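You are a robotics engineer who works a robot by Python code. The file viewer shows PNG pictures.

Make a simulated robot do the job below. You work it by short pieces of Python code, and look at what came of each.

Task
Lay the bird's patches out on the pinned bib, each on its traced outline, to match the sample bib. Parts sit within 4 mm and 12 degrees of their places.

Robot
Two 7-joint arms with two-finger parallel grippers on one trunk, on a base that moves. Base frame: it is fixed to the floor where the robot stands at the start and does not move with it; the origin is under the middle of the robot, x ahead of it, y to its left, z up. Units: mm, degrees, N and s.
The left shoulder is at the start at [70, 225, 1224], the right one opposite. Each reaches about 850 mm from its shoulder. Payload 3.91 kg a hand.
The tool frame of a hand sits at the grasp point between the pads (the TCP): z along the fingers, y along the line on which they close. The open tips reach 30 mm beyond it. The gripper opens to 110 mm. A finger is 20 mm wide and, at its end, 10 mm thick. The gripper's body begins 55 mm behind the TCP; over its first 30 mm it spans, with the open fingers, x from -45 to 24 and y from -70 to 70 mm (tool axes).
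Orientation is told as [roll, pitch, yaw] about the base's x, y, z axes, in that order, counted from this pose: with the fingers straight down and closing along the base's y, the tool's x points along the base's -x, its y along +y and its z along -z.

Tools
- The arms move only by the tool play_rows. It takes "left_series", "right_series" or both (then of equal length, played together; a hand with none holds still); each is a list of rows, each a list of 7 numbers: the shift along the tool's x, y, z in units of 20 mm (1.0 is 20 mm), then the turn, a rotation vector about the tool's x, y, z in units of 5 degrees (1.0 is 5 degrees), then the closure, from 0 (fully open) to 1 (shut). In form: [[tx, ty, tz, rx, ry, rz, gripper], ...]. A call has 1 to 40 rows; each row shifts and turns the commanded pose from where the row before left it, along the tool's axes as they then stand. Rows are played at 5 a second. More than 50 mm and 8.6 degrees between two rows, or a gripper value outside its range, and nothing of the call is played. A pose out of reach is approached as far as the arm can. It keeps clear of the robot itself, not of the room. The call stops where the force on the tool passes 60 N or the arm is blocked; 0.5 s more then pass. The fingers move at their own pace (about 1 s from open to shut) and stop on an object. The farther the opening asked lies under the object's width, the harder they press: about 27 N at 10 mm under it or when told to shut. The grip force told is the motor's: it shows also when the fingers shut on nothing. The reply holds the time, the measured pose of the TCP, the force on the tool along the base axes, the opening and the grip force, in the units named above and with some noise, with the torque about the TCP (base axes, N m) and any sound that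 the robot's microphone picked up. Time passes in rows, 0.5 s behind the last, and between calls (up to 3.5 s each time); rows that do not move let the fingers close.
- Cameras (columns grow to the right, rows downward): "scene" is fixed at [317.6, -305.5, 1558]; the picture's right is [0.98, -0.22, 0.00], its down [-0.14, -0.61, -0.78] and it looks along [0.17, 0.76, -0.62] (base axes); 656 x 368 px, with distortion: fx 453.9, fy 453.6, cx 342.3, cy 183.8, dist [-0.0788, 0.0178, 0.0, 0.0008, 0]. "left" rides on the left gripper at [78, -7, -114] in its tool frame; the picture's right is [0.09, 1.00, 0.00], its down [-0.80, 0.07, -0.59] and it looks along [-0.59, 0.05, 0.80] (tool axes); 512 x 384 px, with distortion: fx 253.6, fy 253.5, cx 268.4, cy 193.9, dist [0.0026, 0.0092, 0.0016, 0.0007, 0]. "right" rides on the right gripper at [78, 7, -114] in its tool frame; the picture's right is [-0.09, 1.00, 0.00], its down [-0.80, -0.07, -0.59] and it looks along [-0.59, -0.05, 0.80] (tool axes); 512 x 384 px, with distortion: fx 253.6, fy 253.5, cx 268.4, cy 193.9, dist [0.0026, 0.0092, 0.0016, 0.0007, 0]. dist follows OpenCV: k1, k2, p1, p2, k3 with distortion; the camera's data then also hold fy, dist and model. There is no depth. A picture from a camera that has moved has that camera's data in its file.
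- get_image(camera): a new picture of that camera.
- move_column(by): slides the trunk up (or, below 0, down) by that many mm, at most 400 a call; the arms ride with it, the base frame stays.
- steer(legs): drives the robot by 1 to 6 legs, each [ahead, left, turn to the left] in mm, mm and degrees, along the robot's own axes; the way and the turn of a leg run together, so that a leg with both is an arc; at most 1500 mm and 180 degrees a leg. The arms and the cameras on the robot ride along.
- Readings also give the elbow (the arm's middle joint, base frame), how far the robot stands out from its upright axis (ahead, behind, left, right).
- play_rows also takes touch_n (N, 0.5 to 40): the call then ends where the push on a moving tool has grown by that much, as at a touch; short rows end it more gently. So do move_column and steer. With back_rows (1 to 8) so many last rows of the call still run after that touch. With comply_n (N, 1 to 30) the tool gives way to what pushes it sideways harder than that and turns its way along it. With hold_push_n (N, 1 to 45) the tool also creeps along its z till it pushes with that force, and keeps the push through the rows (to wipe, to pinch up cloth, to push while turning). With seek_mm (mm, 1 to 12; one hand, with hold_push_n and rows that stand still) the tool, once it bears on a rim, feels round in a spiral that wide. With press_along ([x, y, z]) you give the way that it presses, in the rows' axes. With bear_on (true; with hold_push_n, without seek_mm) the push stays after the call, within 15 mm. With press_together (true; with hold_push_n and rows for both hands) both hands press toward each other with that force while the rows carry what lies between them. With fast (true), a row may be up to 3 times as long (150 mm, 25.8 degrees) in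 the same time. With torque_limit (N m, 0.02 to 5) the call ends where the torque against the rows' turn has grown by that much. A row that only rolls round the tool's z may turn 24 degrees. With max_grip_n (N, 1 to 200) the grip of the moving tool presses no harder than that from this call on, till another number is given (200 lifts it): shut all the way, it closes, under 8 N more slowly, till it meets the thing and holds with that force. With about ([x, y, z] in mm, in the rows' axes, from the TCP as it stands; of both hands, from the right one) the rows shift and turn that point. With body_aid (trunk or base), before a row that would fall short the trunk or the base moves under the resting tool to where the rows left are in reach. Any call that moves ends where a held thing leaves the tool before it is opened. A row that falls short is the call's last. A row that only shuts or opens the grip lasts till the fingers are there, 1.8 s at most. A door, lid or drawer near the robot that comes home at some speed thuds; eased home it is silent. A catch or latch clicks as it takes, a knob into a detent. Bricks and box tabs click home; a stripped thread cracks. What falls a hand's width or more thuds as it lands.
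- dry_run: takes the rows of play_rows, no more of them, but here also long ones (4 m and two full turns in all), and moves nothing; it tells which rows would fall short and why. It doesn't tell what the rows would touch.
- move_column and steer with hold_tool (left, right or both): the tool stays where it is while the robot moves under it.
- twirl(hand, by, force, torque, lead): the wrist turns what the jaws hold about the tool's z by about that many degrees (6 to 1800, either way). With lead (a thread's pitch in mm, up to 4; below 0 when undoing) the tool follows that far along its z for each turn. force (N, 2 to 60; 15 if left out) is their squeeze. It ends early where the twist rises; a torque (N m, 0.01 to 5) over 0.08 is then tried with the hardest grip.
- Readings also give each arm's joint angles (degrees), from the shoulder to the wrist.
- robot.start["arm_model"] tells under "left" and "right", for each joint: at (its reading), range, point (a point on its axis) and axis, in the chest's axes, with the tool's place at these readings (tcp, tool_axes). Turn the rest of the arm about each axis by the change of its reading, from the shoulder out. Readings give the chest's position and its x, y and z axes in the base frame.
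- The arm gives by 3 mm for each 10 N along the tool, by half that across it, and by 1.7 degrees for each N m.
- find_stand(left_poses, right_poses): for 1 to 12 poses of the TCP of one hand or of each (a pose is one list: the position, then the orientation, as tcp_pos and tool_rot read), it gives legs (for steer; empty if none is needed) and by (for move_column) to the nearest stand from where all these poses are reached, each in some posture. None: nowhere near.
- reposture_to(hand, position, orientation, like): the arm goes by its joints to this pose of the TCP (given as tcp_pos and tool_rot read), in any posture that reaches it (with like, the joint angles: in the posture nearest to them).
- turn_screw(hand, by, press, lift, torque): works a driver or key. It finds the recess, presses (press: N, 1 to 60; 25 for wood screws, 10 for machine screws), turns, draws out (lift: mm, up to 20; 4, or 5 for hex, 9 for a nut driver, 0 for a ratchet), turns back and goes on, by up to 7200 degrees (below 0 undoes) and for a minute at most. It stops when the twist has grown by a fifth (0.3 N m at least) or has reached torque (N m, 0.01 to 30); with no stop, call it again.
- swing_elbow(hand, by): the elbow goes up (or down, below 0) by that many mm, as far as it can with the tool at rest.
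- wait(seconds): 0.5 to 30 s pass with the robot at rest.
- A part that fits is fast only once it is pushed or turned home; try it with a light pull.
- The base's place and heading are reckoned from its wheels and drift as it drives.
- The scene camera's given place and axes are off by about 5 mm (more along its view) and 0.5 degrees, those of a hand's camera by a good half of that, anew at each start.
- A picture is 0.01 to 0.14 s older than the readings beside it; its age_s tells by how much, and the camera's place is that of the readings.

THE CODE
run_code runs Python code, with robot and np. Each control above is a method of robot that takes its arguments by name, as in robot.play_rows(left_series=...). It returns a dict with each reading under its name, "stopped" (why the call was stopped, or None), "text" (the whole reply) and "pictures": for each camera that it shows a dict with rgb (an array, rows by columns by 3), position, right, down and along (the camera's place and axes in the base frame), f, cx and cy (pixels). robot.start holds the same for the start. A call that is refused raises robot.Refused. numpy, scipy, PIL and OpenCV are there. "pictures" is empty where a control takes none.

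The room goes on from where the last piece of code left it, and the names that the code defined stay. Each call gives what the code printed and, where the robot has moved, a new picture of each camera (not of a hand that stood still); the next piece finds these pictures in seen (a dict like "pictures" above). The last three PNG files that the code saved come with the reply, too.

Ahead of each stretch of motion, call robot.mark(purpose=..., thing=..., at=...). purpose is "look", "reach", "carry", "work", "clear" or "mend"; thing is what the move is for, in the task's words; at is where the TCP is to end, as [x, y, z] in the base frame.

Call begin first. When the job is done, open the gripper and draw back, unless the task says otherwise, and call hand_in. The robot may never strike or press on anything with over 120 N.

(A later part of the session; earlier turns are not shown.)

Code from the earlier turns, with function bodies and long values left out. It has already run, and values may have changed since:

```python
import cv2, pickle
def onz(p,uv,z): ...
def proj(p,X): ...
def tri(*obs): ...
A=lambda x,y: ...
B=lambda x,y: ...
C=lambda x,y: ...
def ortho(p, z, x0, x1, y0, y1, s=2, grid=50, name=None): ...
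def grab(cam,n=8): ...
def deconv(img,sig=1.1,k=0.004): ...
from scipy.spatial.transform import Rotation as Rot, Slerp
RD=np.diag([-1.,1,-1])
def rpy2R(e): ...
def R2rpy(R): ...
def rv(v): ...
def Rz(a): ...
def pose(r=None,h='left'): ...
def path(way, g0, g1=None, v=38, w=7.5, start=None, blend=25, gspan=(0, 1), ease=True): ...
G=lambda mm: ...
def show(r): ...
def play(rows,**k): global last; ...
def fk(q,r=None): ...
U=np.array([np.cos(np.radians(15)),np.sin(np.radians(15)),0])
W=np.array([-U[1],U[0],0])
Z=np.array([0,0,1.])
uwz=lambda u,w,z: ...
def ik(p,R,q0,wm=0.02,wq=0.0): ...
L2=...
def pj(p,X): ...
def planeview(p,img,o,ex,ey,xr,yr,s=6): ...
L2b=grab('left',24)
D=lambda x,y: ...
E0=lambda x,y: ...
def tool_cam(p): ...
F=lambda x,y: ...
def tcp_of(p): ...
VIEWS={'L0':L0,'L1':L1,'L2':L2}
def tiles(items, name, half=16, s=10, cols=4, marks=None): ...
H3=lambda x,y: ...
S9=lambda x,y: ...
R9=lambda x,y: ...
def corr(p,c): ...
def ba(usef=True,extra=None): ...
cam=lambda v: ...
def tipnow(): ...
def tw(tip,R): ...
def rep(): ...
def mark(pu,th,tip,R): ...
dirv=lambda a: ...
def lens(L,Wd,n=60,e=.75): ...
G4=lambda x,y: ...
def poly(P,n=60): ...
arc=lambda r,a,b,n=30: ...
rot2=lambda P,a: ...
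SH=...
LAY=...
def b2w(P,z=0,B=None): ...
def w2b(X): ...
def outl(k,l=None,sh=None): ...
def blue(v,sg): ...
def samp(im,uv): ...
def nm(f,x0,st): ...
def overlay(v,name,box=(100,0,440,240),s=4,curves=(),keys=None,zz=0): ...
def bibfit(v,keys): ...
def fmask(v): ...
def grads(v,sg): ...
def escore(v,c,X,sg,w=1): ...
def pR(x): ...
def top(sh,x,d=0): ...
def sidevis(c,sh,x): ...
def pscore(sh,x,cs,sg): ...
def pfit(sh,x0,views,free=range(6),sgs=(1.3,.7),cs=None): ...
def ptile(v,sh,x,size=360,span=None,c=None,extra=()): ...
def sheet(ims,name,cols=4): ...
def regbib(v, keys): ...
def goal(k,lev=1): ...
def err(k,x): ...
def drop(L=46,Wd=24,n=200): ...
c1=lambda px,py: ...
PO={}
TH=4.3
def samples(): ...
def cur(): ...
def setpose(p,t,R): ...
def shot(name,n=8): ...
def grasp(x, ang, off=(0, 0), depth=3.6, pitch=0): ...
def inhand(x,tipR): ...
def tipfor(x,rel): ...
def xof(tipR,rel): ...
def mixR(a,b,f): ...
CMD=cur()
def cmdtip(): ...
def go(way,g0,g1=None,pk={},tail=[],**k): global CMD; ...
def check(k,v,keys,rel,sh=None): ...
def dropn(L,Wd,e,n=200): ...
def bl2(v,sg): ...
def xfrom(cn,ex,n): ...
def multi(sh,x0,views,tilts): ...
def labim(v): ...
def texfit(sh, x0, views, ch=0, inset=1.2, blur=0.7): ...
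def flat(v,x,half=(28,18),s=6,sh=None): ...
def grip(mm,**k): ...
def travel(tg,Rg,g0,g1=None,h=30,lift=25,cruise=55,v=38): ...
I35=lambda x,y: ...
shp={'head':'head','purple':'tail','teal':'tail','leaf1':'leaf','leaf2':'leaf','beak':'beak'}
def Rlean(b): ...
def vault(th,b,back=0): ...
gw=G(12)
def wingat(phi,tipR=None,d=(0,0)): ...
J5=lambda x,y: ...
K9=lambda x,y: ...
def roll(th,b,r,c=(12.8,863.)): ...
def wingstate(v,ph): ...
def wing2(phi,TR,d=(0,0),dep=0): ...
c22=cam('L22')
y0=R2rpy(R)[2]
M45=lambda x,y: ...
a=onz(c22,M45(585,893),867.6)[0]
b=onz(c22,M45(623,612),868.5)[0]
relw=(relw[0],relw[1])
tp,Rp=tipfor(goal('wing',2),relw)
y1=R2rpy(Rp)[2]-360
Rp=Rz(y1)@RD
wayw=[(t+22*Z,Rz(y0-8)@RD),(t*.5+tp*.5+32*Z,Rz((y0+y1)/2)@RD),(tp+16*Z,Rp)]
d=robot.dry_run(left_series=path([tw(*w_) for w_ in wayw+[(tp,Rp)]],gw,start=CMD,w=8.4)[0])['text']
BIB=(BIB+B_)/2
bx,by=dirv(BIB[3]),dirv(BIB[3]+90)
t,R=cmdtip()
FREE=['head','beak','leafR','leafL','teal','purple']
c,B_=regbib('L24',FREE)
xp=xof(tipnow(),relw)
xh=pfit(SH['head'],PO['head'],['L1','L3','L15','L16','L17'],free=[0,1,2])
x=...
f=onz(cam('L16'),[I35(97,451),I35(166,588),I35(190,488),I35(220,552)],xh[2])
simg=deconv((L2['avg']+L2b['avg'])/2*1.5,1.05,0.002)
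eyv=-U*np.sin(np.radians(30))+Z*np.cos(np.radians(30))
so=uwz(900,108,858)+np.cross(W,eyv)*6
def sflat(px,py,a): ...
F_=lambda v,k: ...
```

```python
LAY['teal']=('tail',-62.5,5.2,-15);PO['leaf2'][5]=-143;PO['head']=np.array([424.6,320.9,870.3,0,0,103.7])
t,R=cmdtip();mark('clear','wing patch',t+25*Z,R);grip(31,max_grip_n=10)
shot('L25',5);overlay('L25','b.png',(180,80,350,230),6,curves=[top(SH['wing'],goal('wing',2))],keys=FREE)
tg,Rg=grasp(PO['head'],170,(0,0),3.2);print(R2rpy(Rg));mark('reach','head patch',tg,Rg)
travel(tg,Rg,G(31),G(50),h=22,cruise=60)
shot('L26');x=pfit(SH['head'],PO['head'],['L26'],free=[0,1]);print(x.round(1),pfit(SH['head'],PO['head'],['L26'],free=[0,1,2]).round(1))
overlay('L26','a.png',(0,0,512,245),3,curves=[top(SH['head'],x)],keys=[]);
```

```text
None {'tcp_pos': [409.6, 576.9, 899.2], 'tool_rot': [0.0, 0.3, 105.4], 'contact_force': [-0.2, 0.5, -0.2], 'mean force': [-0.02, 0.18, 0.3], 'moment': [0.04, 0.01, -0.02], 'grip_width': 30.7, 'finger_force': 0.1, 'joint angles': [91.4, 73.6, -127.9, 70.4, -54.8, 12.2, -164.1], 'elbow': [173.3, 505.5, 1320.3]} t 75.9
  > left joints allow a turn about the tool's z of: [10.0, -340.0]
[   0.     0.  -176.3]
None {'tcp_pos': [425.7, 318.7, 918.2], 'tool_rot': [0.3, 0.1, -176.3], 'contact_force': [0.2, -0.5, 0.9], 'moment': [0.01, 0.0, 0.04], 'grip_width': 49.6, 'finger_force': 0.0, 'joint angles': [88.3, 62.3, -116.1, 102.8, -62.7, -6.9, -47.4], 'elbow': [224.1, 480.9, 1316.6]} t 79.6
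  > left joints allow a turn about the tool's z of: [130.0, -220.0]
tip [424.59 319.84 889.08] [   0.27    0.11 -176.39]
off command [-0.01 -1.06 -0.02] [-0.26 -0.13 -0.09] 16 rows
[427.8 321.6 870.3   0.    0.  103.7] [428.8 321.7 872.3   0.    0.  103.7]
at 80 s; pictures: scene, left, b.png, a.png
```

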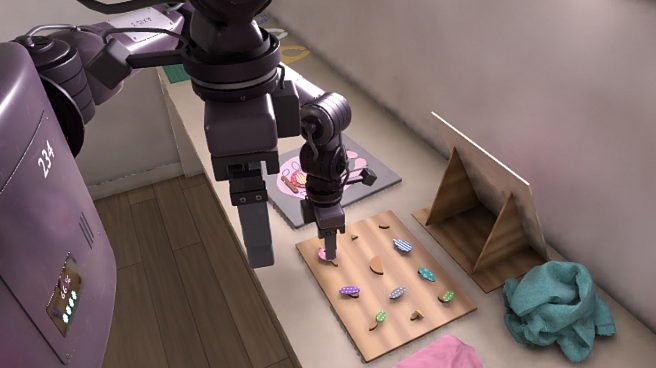

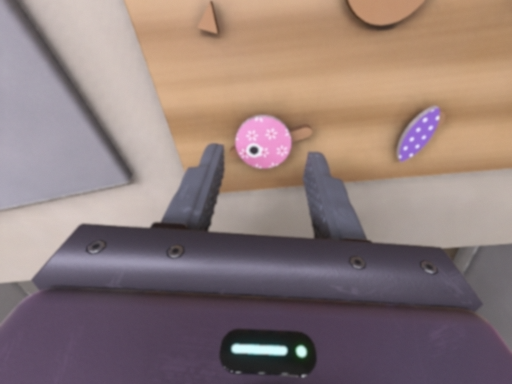

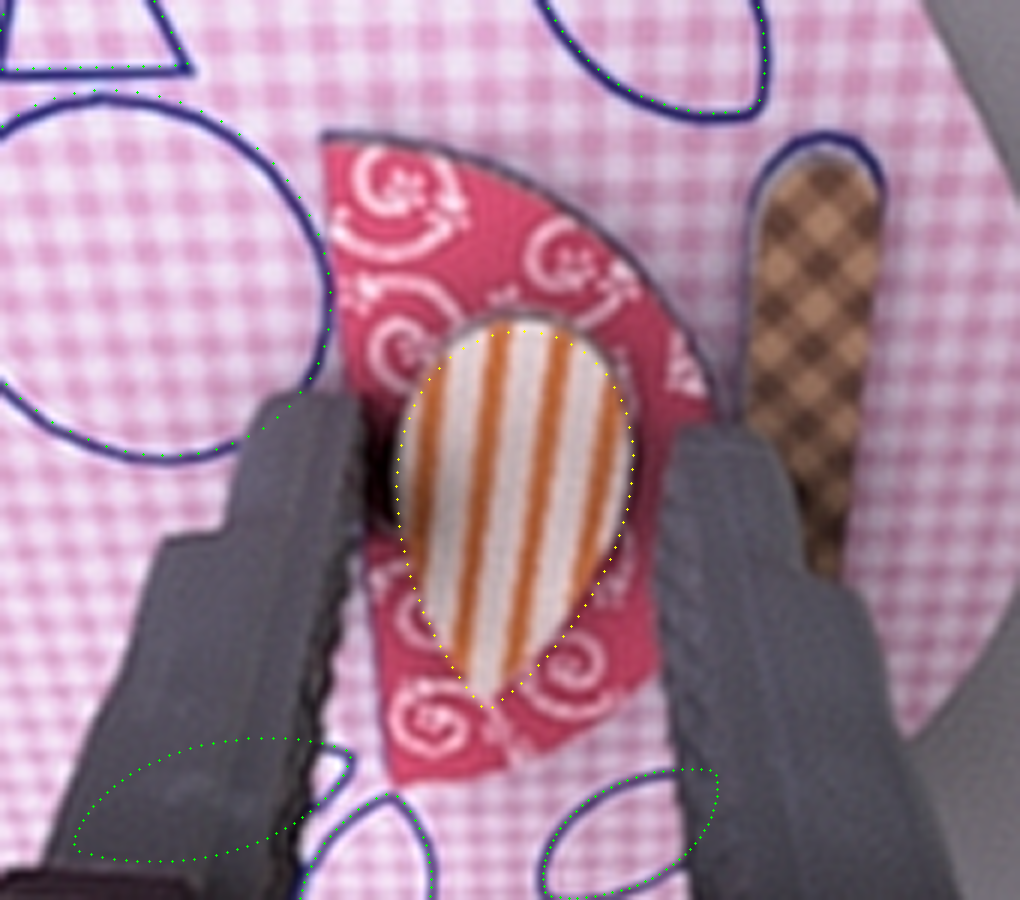

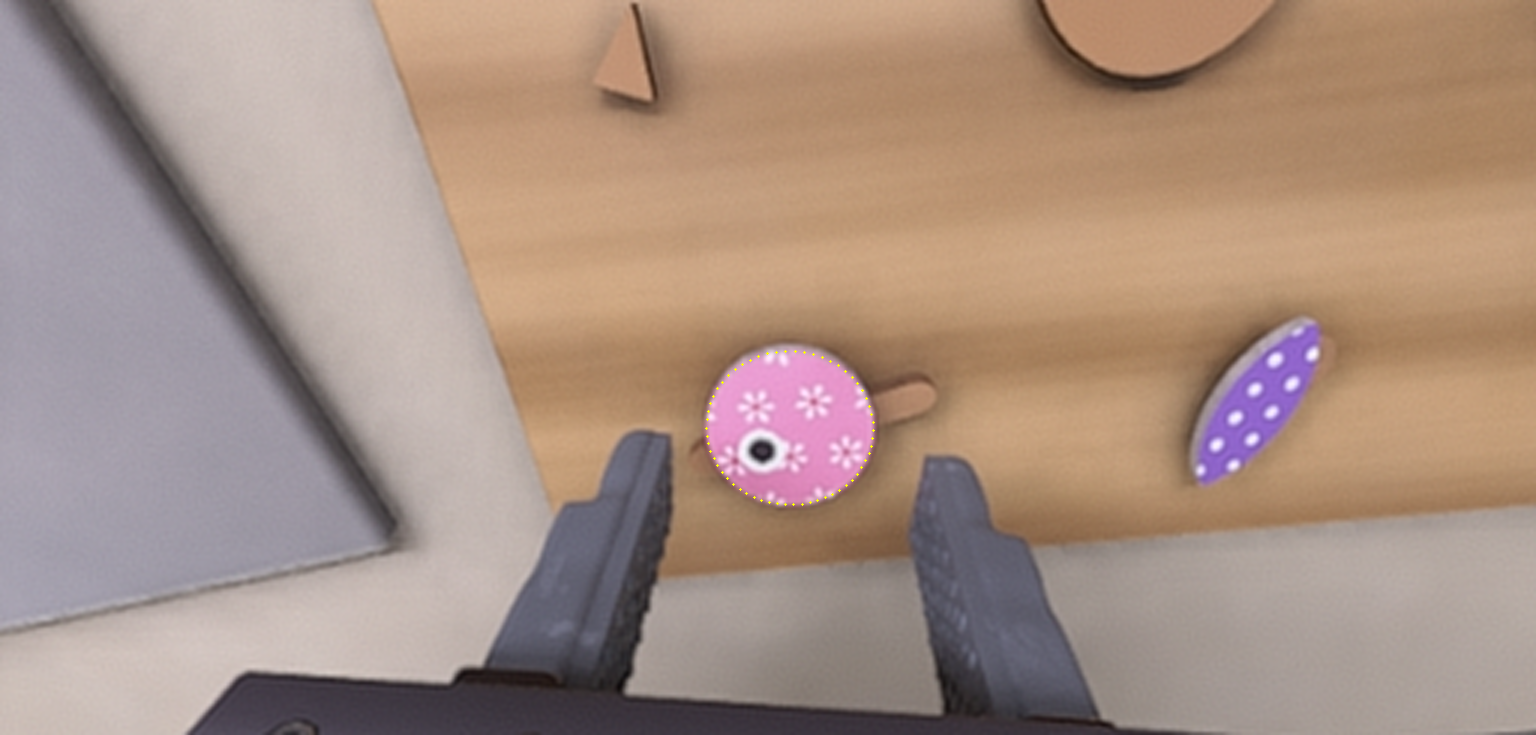

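```python
def eye(v,x,c=None):
    c=c or cam(v);a=VIEWS[v].get('avg').mean(2);m=np.zeros(a.shape,'u1');cv2.fillConvexPoly(m,pj(c,top(SH['head']*.72,x)).round().astype('i4'),1)
    med=np.median(a[m>0]);w_=np.clip(med*.7-a,0,None)*m;yy,xx=np.indices(a.shape);uv=((xx*w_).sum()/w_.sum(),(yy*w_).sum()/w_.sum())
    e=onz(c,uv,x[2])[0]-x[:3];return np.degrees(np.arctan2(e[1],e[0]))-30,np.linalg.norm(e)
print(eye('L26',x));f=onz(cam('L26'),[H3(756,407),H3(813,402),H3(734,461),H3(846,453)],870.3);print([np.degrees(np.arctan2(*(f[i]-f[i+1])[1::-1])).round(1) for i in(0,2)])
VIEWS['S8']=grab('scene',4);VIEWS['R8']=grab('right',4)
for v in('S2','S3','S7','S8'):print(v,pfit(SH['head'],PO['head'],[v],free=[0,1]).round(1))
print('purple',pfit(SH['tail'],PO['purple'],['L26'],free=[0,1,5]).round(1),PO['purple'].round(1))
print(pfit(SH['head'],x,['L26','S8','R8'],free=range(5)).round(1))
sheet([ptile(v,SH['head'],x,450) for v in('L26','S8','R8')],'a.png',3)
overlay('S8','b.png',(265,130,480,340),6,curves=[top(SH[s][::2],PO[k]) for k,s in shp.items()],zz=TH,keys=['body','branch']);
```

```text
(np.float64(103.36294974962368), np.float64(8.016010007878554))
[np.float64(103.8), np.float64(103.1)]
S2 [424.7 322.4 870.3   0.    0.  103.7]
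S3 [426.9 323.1 870.3   0.    0.  103.7]
S7 [426.9 323.1 870.3   0.    0.  103.7]
S8 [426.1 323.2 870.3   0.    0.  103.7]
purple [448.9 219.7 870.3   0.    0.   -8. ] [446.4 220.1 870.3   0.    0.   -7.7]
[427.3 321.8 869.9  -1.3   0.2 103.7]
at 80 s; pictures: a.png, b.png
```

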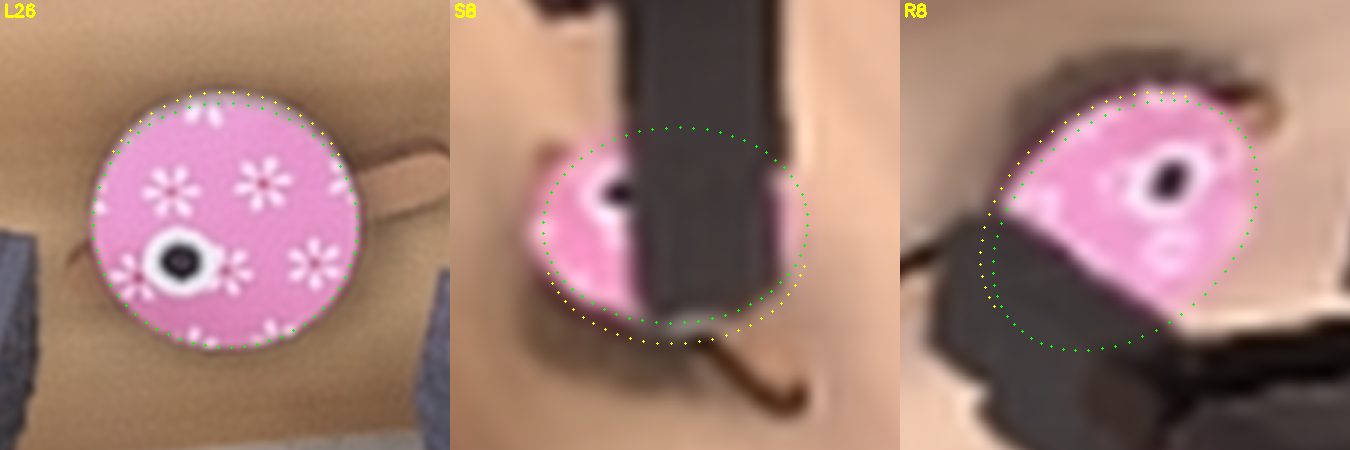

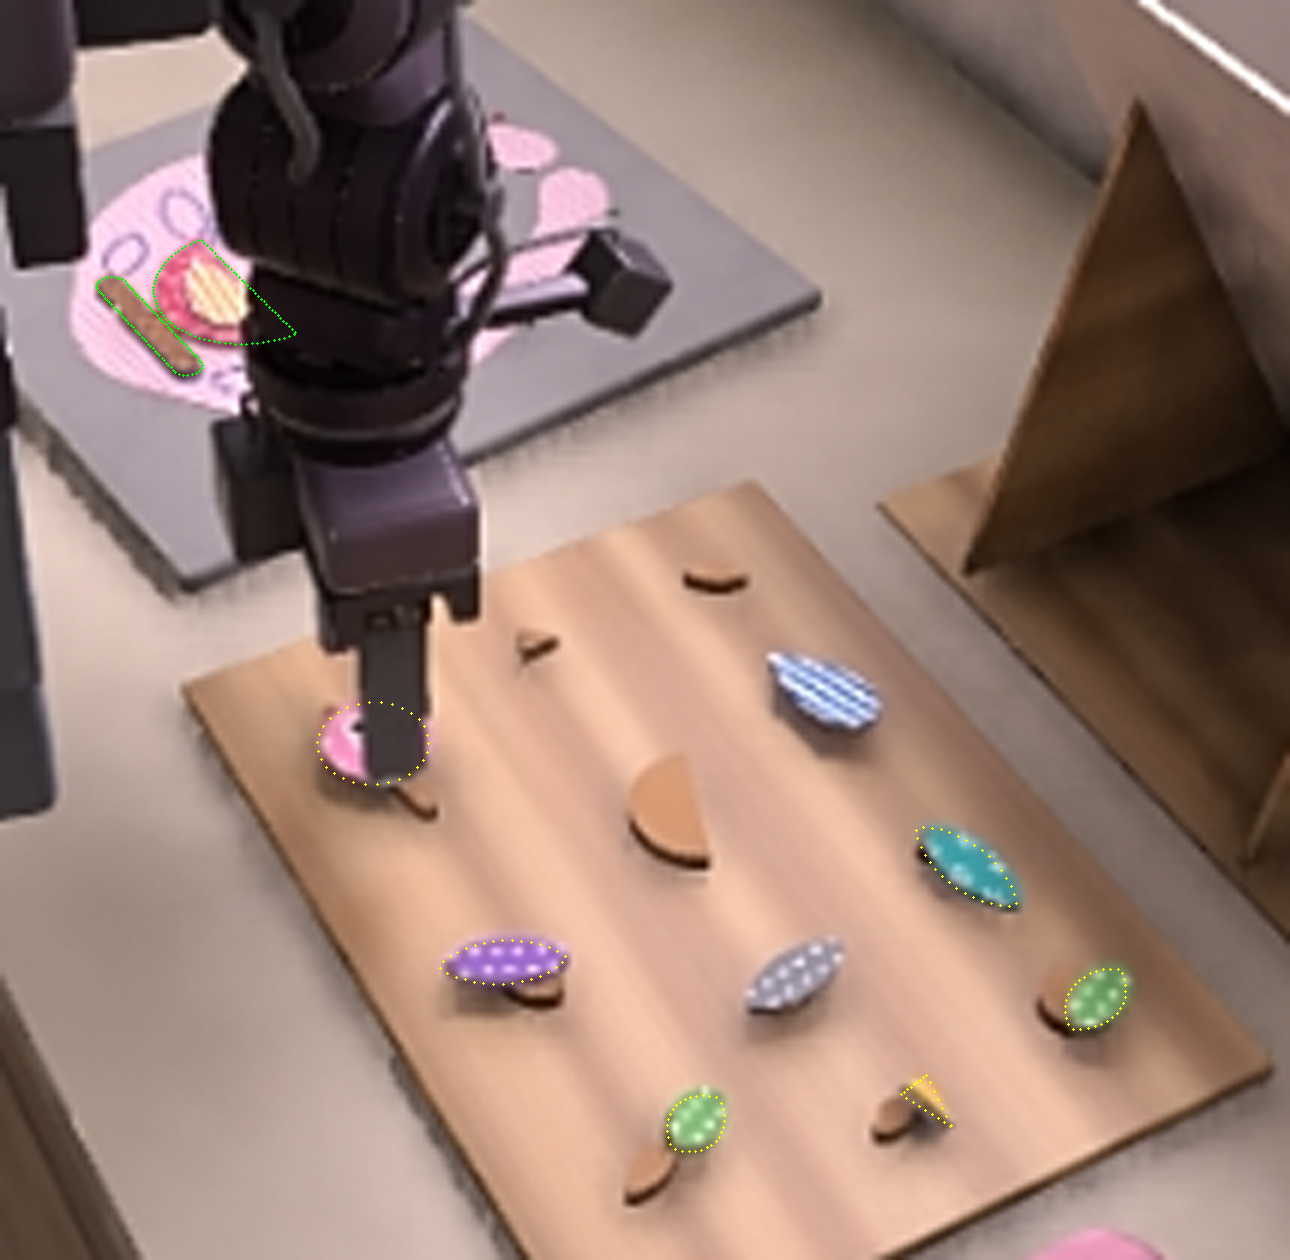

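```python
for k in('teal','leaf1','leaf2','beak'):PO[k][:2]+=[1.5,.3]
PO['purple'][:2]=[448.5,220.1];PO['head'][:2]=[427.5,321.8];PO['head'][5]=103.5
def down(tg,Rg,g,slow=6,**pk):
    n=-Rg[:,2];go([(tg+slow*n,Rg)],g,v=9,tail=[((tg,Rg),2.)],pk=pk)
tg,Rg=grasp(PO['head'],170,(0,0),3.2);down(tg,Rg,G(50),touch_n=3.)
grip(26,max_grip_n=7)
shot('L27');x=pfit(SH['head'],PO['head'],['L27'],free=[0,1]);x[5]=eye('L27',x)[0];t,R=rep();rel=inhand(x,(t,R));print(x.round(1),rel[0].round(1))
sheet([ptile('L27',SH['head'],x,500)],'a.png',1)
```

```text
None {'tcp_pos': [428.0, 320.1, 897.4], 'tool_rot': [0.3, 0.1, -176.3], 'contact_force': [0.6, -0.5, -0.6], 'moment': [0.02, 0.02, 0.01], 'grip_width': 49.6, 'finger_force': 0.0, 'joint angles': [85.4, 60.4, -116.7, 99.7, -59.6, -7.3, -48.5], 'elbow': [233.8, 480.0, 1309.2]} t 81.7
  > left joints allow a turn about the tool's z of: [130.0, -230.0]
tip [426.73 320.25 867.98] [   0.28    0.15 -176.36]
off command [-0.77 -1.55  0.88] [-0.28 -0.16  0.14] 7 rows
None {'tcp_pos': [428.4, 320.6, 897.5], 'tool_rot': [0.2, 0.0, -176.3], 'contact_force': [-0.1, -0.3, 0.2], 'mean force': [0.31, -0.03, -0.15], 'moment': [0.03, 0.0, 0.0], 'grip_width': 37.3, 'finger_force': 7.1, 'joint angles': [85.4, 60.3, -116.6, 99.5, -59.8, -7.2, -48.5], 'elbow': [233.8, 480.0, 1309.2]} t 83.0
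  > left joints allow a turn about the tool's z of: [130.0, -230.0]
tip [427.2  321.06 867.66] [   0.19    0.04 -176.34]
[428.1 321.2 870.3   0.    0.  103.6] [ 0.9 -0.1 -2.6]
at 83 s; pictures: scene, left, a.png
```

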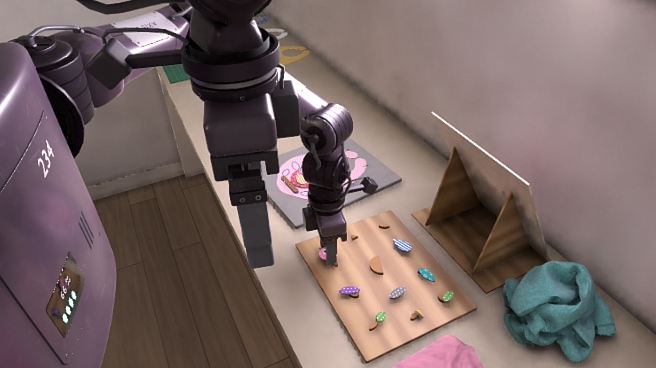

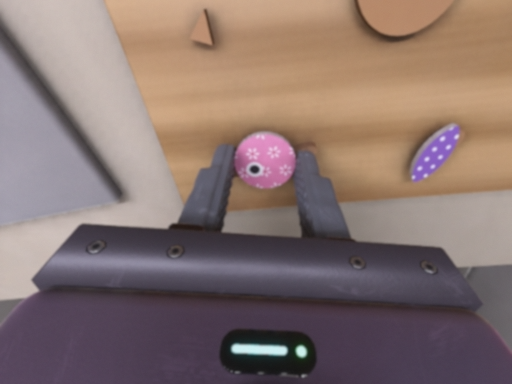

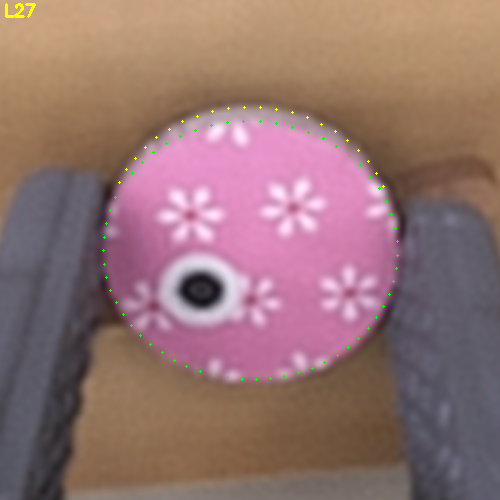

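```python
def split(R):
    x=xof((np.zeros(3),R@RD),(np.zeros(3),np.eye(3)));return x[3:5],(x[5]+280)%360-280
def mixR(a,b,f):
    (ta,ya),(tb,yb)=split(a),split(b);t=ta+(tb-ta)*f;return rv([*t,0])@Rz(ya+(yb-ya)*f)@RD
def travel(tg,Rg,g0,g1=None,h=22,lift=25,cruise=55,v=38,slow=6,pk={},ldir=None):
    t,R=cmdtip();n=-Rg[:,2];hv=tg+h*n;z=max(t[2],tg[2])+cruise;e=tg+(h+22)*n
    a=t*.85+e*.15;a[2]=z;m=(t+e)/2;m[2]=z+5;b=t*.08+e*.92;b[2]=max(z-5,hv[2]+22)
    go([(t+lift*(Z if ldir is None else ldir),R),(a,mixR(R,Rg,.15)),(m,mixR(R,Rg,.52)),(b,mixR(R,Rg,.95)),(hv+slow*n,Rg)],g0,g1,gspan=(.25,.75),tail=[((hv,Rg),2.)],v=v,w=8.4,pk=pk)
def place_hover(k,rel,g,bias=(0,0),h=8,**kw):
    gl=goal(k);gl[:3]+=bias[0]*bx+bias[1]*by;tp,Rp=tipfor(gl,rel);mark('carry',NAME[k],tp,Rp);travel(tp,Rp,g,h=h,**kw)
NAME=dict(head='head patch',beak='beak patch',teal='teal tail feather patch',purple='purple tail feather patch',leafL='left leaf patch',leafR='right leaf patch')
gh=G(26);place_hover('head',rel,gh,(-.3,.8))
FREE=['beak','leafR','leafL','teal','purple']
x,c=check('head','L28',FREE,rel);print('eye',eye('L28',x,c)[0]-BIB[3])
for k in('body','branch'):print(k,err(k,pfit(SH[k],goal(k),['L28'],free=[0,1,5],cs={'L28':c})))
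overlay('L28','a.png',(110,20,450,240),4,curves=[top(SH['head'],xof(tipnow(),rel))],keys=FREE);
```

```text
None {'tcp_pos': [453.1, 570.8, 904.5], 'tool_rot': [-0.1, 0.0, 11.4], 'contact_force': [0.1, 0.5, -0.4], 'moment': [-0.01, -0.02, 0.03], 'grip_width': 37.3, 'finger_force': 7.2, 'joint angles': [75.3, 67.3, -102.8, 58.9, -64.0, 8.4, 95.5], 'elbow': [197.7, 495.4, 1292.7]} t 89.0
  > left joints allow a turn about the tool's z of: [280.0, -80.0]
tip [453.41 571.23 875.22] [-0.1  -0.02 11.4 ]
off command [ 1.03 -0.81  1.4 ] [-0.27 -0.11 -0.27] 29 rows
L28 bib shift [0.06 0.35 0.3  0.2 ]
predicted [ 1.14  1.28 13.4  -0.27] seen [ 1.22  1.07 13.4  -0.49]
eye 0.08039464893391823
body [ 0.36 -0.38  4.3   0.67]
branch [-1.13  0.    4.3   0.03]
at 89 s; pictures: scene, left, a.png
```

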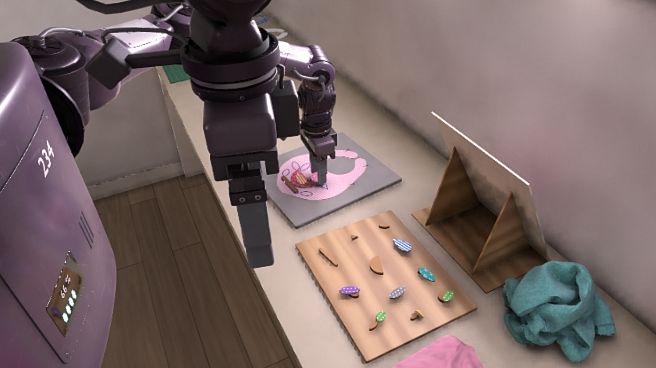

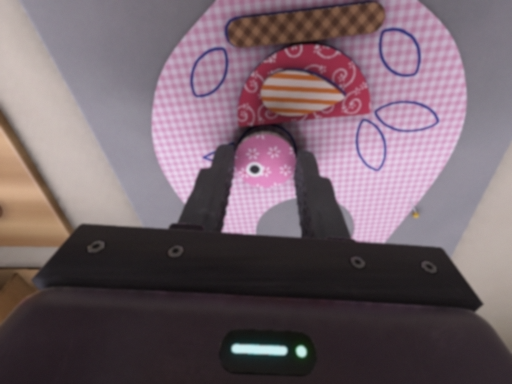

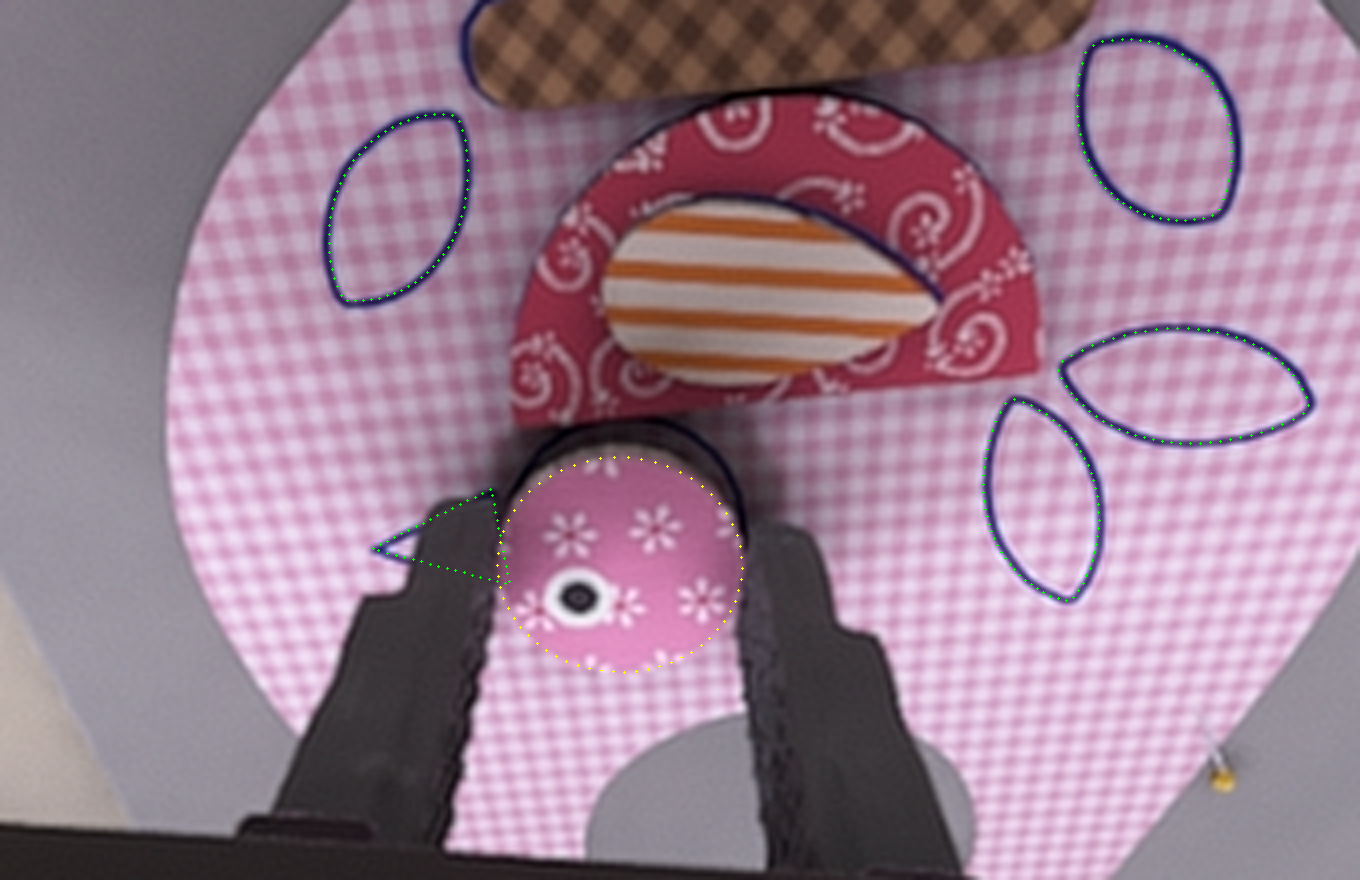

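```python
def settle(k,x,g,bias=(0,0),gap=.3,gain=.8):
    e=err(k,x);t,R=cmdtip();d=gain*((bias[0]-e[0])*bx+(bias[1]-e[1])*by);dz=e[2]-TH-gap
    go([(t+d-min(3,dz/2)*Z,R),(t+d-dz*Z,R)],g,v=2.2,blend=1,pk=dict(touch_n=2.))
settle('head',x,gh,(-.3,.6))
x,c=check('head','L29',FREE,rel)
```

```text
None {'tcp_pos': [451.0, 572.0, 896.4], 'tool_rot': [-0.1, 0.0, 11.4], 'contact_force': [-0.1, 0.0, -0.5], 'moment': [-0.03, 0.0, 0.0], 'grip_width': 37.3, 'finger_force': 6.3, 'joint angles': [74.1, 66.9, -102.9, 58.1, -62.8, 8.7, 95.4], 'elbow': [199.6, 489.2, 1287.3]} t 90.6
  > left joints allow a turn about the tool's z of: [280.0, -80.0]
tip [451.66 572.46 867.16] [-0.07 -0.04 11.4 ]
off command [ 0.08 -0.57  2.14] [-0.23 -0.13 -0.27] 7 rows
L29 bib shift [ 0.34 -0.05  0.45  0.26]
predicted [-1.12 -0.01  5.19 -0.27] seen [-0.97 -0.32  5.19  0.22]
at 91 s; pictures: scene, left
```

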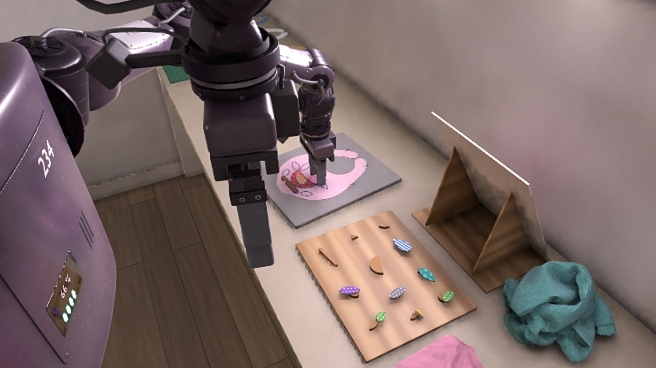

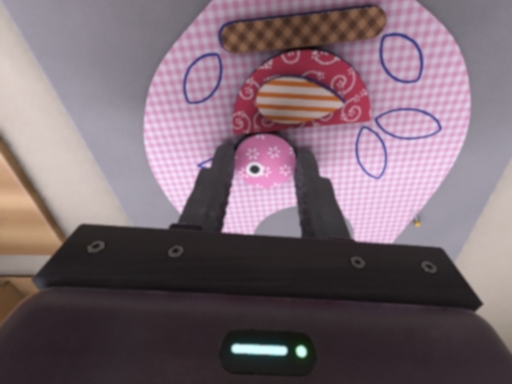

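```python
def release(k,mm,v):
    t,R=cmdtip();mark('clear',NAME[k],t+25*Z,R);grip(mm,max_grip_n=10)
    shot(v,5);c,_=regbib(v,FREE);s=SH[LAY[k][0]];x=pfit(s,goal(k),[v],free=[0,1] if k=='head' else [0,1,5],cs={v:c});e=err(k,x);print('released',k,e)
    return ptile(v,s,x,500,c=c,span=48),e
im0,e=release('head',46,'L30')
assert np.hypot(*e[:2])<2.5
tg,Rg=grasp(PO['purple'],90,(-2,0),3.3);mark('reach',NAME['purple'],tg,Rg)
travel(tg,Rg,G(46),G(30),h=20)
shot('L31');x=pfit(SH['tail'],PO['purple'],['L31'],free=[0,1,5]);print(x.round(1),PO['purple'].round(1))
sheet([im0,ptile('L31',SH['tail'],x,500)],'a.png',2)
```

```text
None {'tcp_pos': [451.2, 572.1, 895.5], 'tool_rot': [-0.1, 0.0, 11.4], 'contact_force': [0.5, 0.5, 0.0], 'mean force': [0.31, 0.35, 0.53], 'moment': [0.0, 0.03, 0.03], 'grip_width': 46.1, 'finger_force': 0.1, 'joint angles': [73.9, 66.7, -102.9, 57.7, -62.7, 8.9, 95.3], 'elbow': [199.3, 493.5, 1285.0]} t 91.4
  > left joints allow a turn about the tool's z of: [280.0, -80.0]
L30 bib shift [0.1  0.26 0.92 0.25]
released head [-1.17 -0.22  4.3   0.  ]
None {'tcp_pos': [444.7, 219.1, 917.7], 'tool_rot': [-0.1, -0.3, -7.7], 'contact_force': [-0.2, -0.1, 0.0], 'moment': [0.02, 0.01, 0.03], 'grip_width': 30.2, 'finger_force': 0.0, 'joint angles': [77.2, 48.1, -101.1, 99.6, -70.6, -12.1, 132.6], 'elbow': [282.5, 437.8, 1277.2]} t 95.1
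  > left joints allow a turn about the tool's z of: [320.0, -40.0]
tip [445.06 218.77 889.14] [-0.1  -0.29 -7.66]
off command [-1.46 -1.6   2.14] [-0.14 -0.28  0.01] 16 rows
[449.1 219.2 870.3   0.    0.   -8.5] [448.5 220.1 870.3   0.    0.   -7.7]
at 95 s; pictures: scene, left, a.png
```

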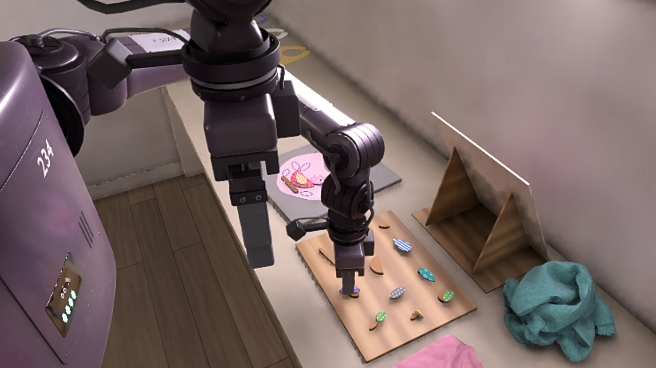

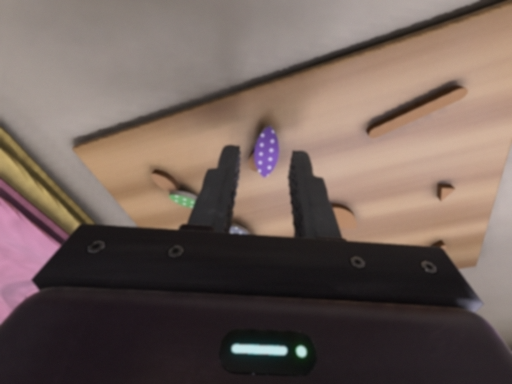

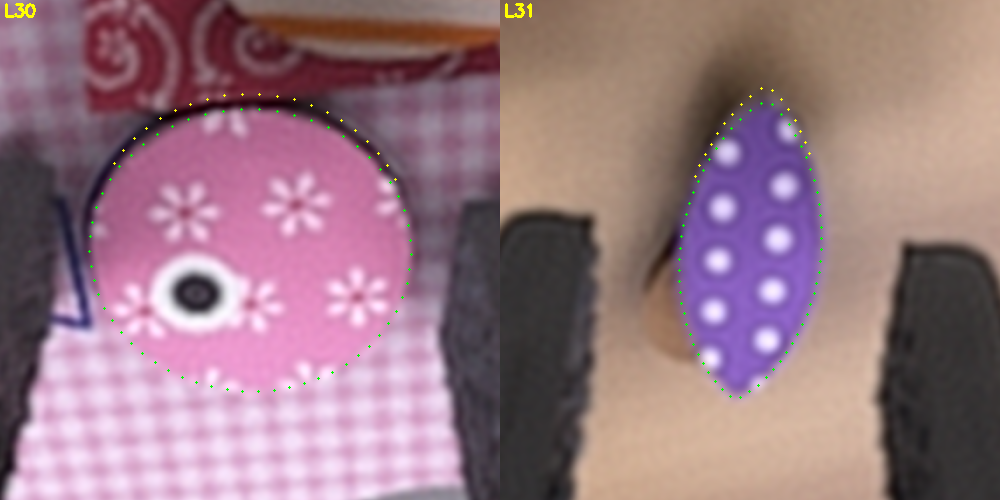

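```python
def rebase(gp=.75,gr=.5):
    global CMD
    t,R=tipnow();t0,R0_=cmdtip();Rn=Slerp([0,1],Rot.from_matrix([R0_,R]))(gr).as_matrix();CMD=tw(t0+gp*(t-t0),Rn)
rebase();PO['purple'][[0,1,5]]=[449,219.4,-8.2]
tg,Rg=grasp(PO['purple'],90,(-2,0),3.4);down(tg,Rg,G(30),touch_n=3.);print('target',tg.round(1))
dz=tipnow()[0][2]-tg[2]
if dz<1.2:
    grip(6,max_grip_n=7)
    shot('L32');x=pfit(SH['tail'],PO['purple'],['L32'],free=[0,1,5]);t,R=rep();rel=inhand(x,(t,R));print(x.round(1),rel[0].round(1))
    sheet([ptile('L32',SH['tail'],x,500)],'a.png',1)
```

```text
None {'tcp_pos': [445.6, 219.5, 896.3], 'tool_rot': [-0.1, -0.2, -8.2], 'contact_force': [-0.1, -0.1, -0.4], 'moment': [0.03, -0.01, 0.0], 'grip_width': 30.2, 'finger_force': 0.0, 'joint angles': [74.9, 46.7, -101.9, 96.4, -67.9, -13.0, 130.1], 'elbow': [282.1, 429.5, 1267.6]} t 96.8
  > left joints allow a turn about the tool's z of: [320.0, -40.0]
tip [447.19 219.88 866.7 ] [-0.13 -0.18 -8.19]
off command [ 0.17  0.19 -0.2 ] [-0.15 -0.16  0.01] 7 rows
target [447.  219.7 866.9]
None {'tcp_pos': [446.7, 218.5, 895.9], 'tool_rot': [-0.1, -0.1, -8.2], 'contact_force': [-0.8, -0.7, 2.3], 'mean force': [-0.12, 0.07, 0.64], 'moment': [0.0, 0.01, 0.0], 'grip_width': 16.1, 'finger_force': 7.2, 'joint angles': [74.8, 46.5, -101.8, 96.2, -68.1, -12.8, 130.1], 'elbow': [282.1, 428.2, 1270.7]} t 98.5
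  > left joints allow a turn about the tool's z of: [320.0, -40.0]
tip [447.44 219.01 866.62] [-0.11 -0.07 -8.18]
[448.5 218.8 870.3   0.    0.   -8.3] [-1.1 -0.1 -3.7]
at 99 s; pictures: scene, left, a.png
```

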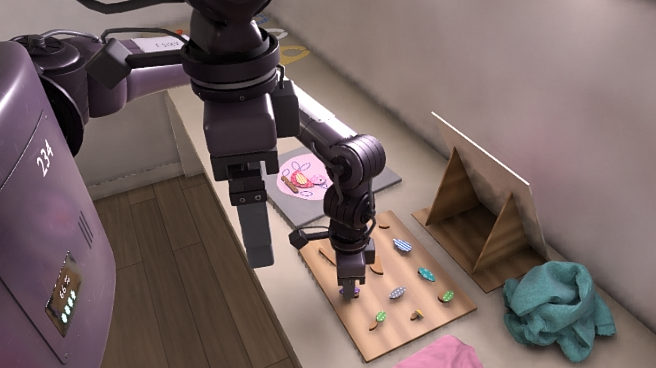

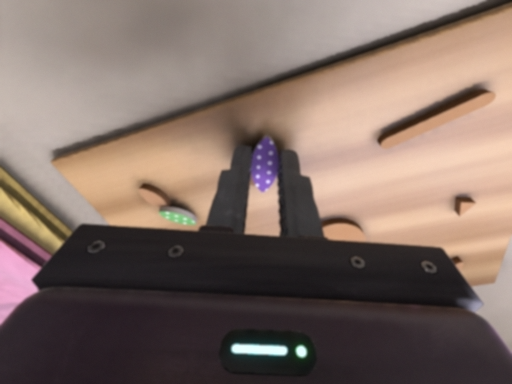

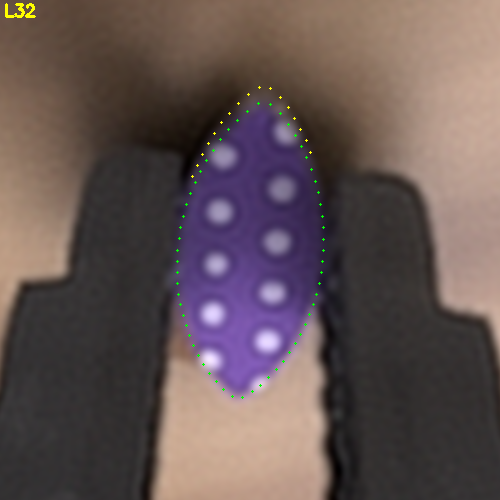

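```python
gt=G(6);pb=(.9,.4);place_hover('purple',rel,gt,pb)
FREE=['beak','leafR','leafL','teal']
x,c=check('purple','L33',FREE,rel)
overlay('L33','a.png',(60,20,450,240),3.5,curves=[top(SH['tail'],xof(tipnow(),rel))],keys=FREE+['purple']);
```

```text
None {'tcp_pos': [429.2, 634.9, 901.3], 'tool_rot': [-0.1, -0.1, 43.9], 'contact_force': [0.3, 0.3, -0.2], 'moment': [-0.03, 0.0, 0.02], 'grip_width': 16.1, 'finger_force': 7.1, 'joint angles': [72.0, 66.4, -102.0, 45.5, -63.6, 14.2, 117.1], 'elbow': [199.2, 492.1, 1283.7]} t 103.1
  > left joints allow a turn about the tool's z of: [300.0, -60.0]
tip [429.58 635.92 871.56] [-0.12 -0.1  43.89]
off command [ 1.    1.74 -1.22] [ 0.01 -0.03  0.1 ] 18 rows
L33 bib shift [-1.38  1.29  1.03  0.25]
predicted [ 1.35  2.76 10.06  0.1 ] seen [ 1.46  2.94 10.06 -0.17]
at 103 s; pictures: scene, left, a.png
```

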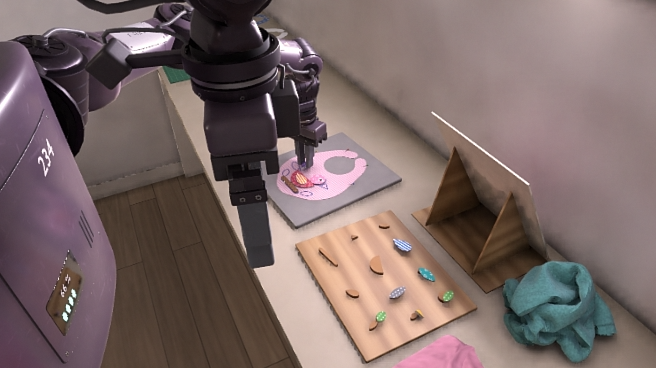

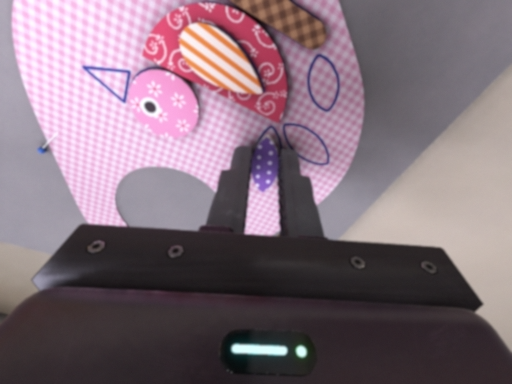

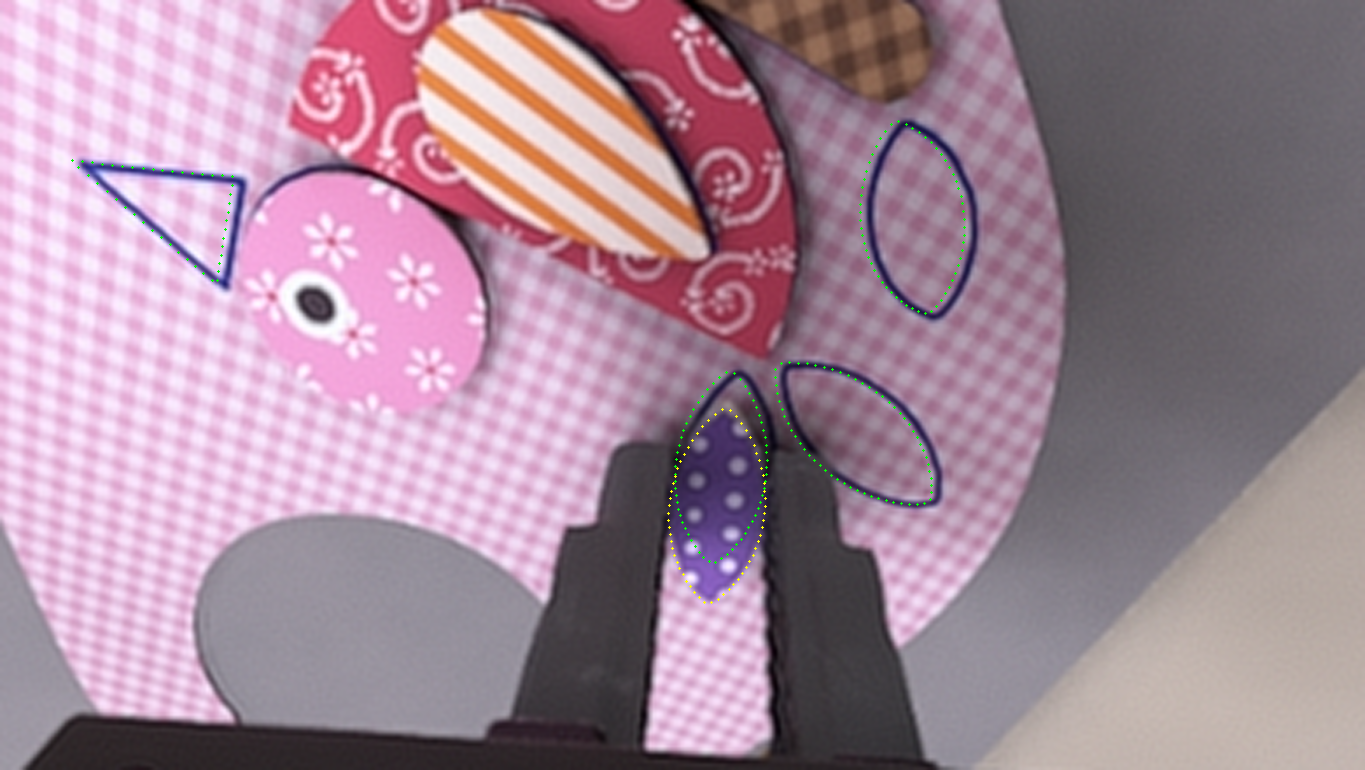

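```python
settle('purple',x,gt,pb,gain=.75)
x,c=check('purple','L34',FREE,rel)
tg,Rg=grasp(PO['teal'],90,(-6,0),3.3);print(tg.round(1),R2rpy(Rg).round(1))
def corners(tg,Rg,op):
    return np.array([tg+Rg@[a,s*b,0] for s in(-1,1) for a in(-10,10) for b in(op/2,op/2+10)])
print(corners(tg,Rg,27)[:,2].round(1))
def hull(tg,Rg):
    P=np.array([[a,b,z] for a in(-45,24) for b in(-72,72) for z in(-85,-115)]+[[a,b,z] for a in(-60,60) for b in(-60,60) for z in(-160,-270)]+[[110,b,z] for b in(-25,15) for z in(-135,-175)],float)@Rg.T+tg
    return np.c_[P@U,P@W,P[:,2]].round()
h_=hull(tg,Rg);print(h_[np.argsort(-h_[:,0])[:5]])
```

```text
None {'tcp_pos': [426.1, 633.5, 895.9], 'tool_rot': [-0.1, 0.0, 43.9], 'contact_force': [0.6, -0.3, 0.9], 'moment': [0.01, 0.0, -0.01], 'grip_width': 16.1, 'finger_force': 7.2, 'joint angles': [71.1, 66.8, -101.8, 46.2, -62.9, 14.1, 117.5], 'elbow': [197.7, 493.9, 1285.1]} t 104.4
  > left joints allow a turn about the tool's z of: [310.0, -60.0]
tip [426.22 634.46 866.01] [-0.09 -0.01 43.9 ]
off command [-0.43  0.58 -1.31] [-0.03  0.06  0.1 ] 5 rows
L34 bib shift [-0.87  0.13 -1.25  0.45]
predicted [ 0.21 -0.93  6.78  0.1 ] seen [ 0.47 -0.53  6.78  0.17]
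[601.8 232.3 865.8] [  9.   13.3 -51.9]
[861.5 859.9 866.1 864.5 865.6 867.1 870.2 871.7]
[[ 720.   31.  948.]
 [ 719.   23.  977.]
 [ 711.   -7. 1015.]
 [ 705.  -37. 1121.]
 [ 694.   93.  964.]]
at 104 s; pictures: scene, left
```

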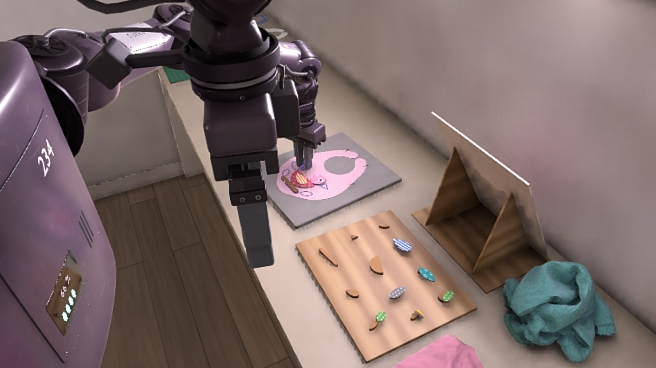

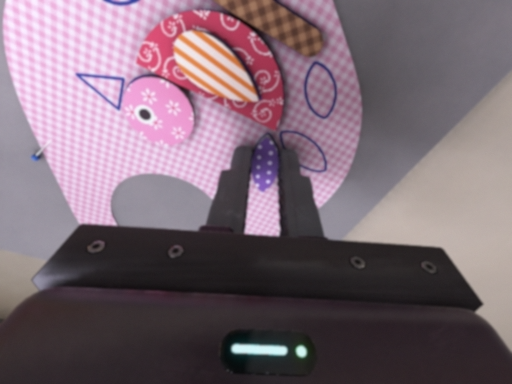

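```python
def bibfit(v,keys):
    c=cam(v);P=np.vstack([outl(k) for k in keys]);P=P[samp(fmask(v),pj(c,b2w(P)))>.99];B=BIB
    for sg in(2,.8):
        bl=blue(v,sg);s0=samp(bl,pj(c,b2w(P,0,B))).sum()
        B=nm(lambda B:-samp(bl,pj(c,b2w(P,0,B))).sum()/s0+.03*((B[2]-BIB[2])/.8)**2+.03*((B[3]-BIB[3])/.5)**2,B,[.7,.7,.5,.3])
    return B
BIB=np.mean([bibfit(v,FREE) for v in('L24','L28','L29','L30','L33','L34')],0);print(BIB.round(2));bx,by=dirv(BIB[3]),dirv(BIB[3]+90)
im0,e=release('purple',24,'L35')
assert np.hypot(*e[:2])<2.5
rebase(.4);mark('reach',NAME['teal'],tg,Rg)
travel(tg,Rg,G(24),G(28),h=22,cruise=62)
shot('L36');x=pfit(SH['tail'],PO['teal'],['L36'],free=[0,1,5]);print(x.round(1),PO['teal'].round(1))
sheet([im0,ptile('L36',SH['tail'],x,500)],'a.png',2)
```

```text
[422.99 586.64 864.2  -68.29]
None {'tcp_pos': [426.0, 633.2, 895.4], 'tool_rot': [-0.1, 0.0, 43.9], 'contact_force': [-0.3, 0.5, 0.2], 'mean force': [0.09, 0.05, 0.13], 'moment': [-0.04, 0.0, -0.02], 'grip_width': 24.4, 'finger_force': 0.0, 'joint angles': [71.1, 66.7, -101.8, 46.1, -62.9, 14.2, 117.4], 'elbow': [197.7, 493.9, 1285.1]} t 105.1
  > left joints allow a turn about the tool's z of: [310.0, -60.0]
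L35 bib shift [-1.21  0.08  0.09  0.16]
released purple [ 1.23 -0.79  4.3  -0.09]
None {'tcp_pos': [603.0, 218.1, 916.1], 'tool_rot': [8.9, 13.3, -52.3], 'contact_force': [0.2, 0.9, 0.7], 'moment': [0.03, 0.01, 0.03], 'grip_width': 27.2, 'finger_force': 0.1, 'joint angles': [84.7, 9.2, -122.5, 44.2, -72.9, 7.5, 75.5], 'elbow': [367.4, 255.0, 1293.7]} t 109.9
  > left joints allow a turn about the tool's z of: [260.0, -110.0]
tip [603.21 226.28 888.06] [  8.96  13.33 -52.25]
off command [0.98 0.04 1.1 ] [-0.02  0.03 -0.29] 19 rows
[606.4 224.6 867.6  16.    1.  -54.7] [605.5 226.8 867.6  16.    1.  -53. ]
at 110 s; pictures: scene, left, a.png
```

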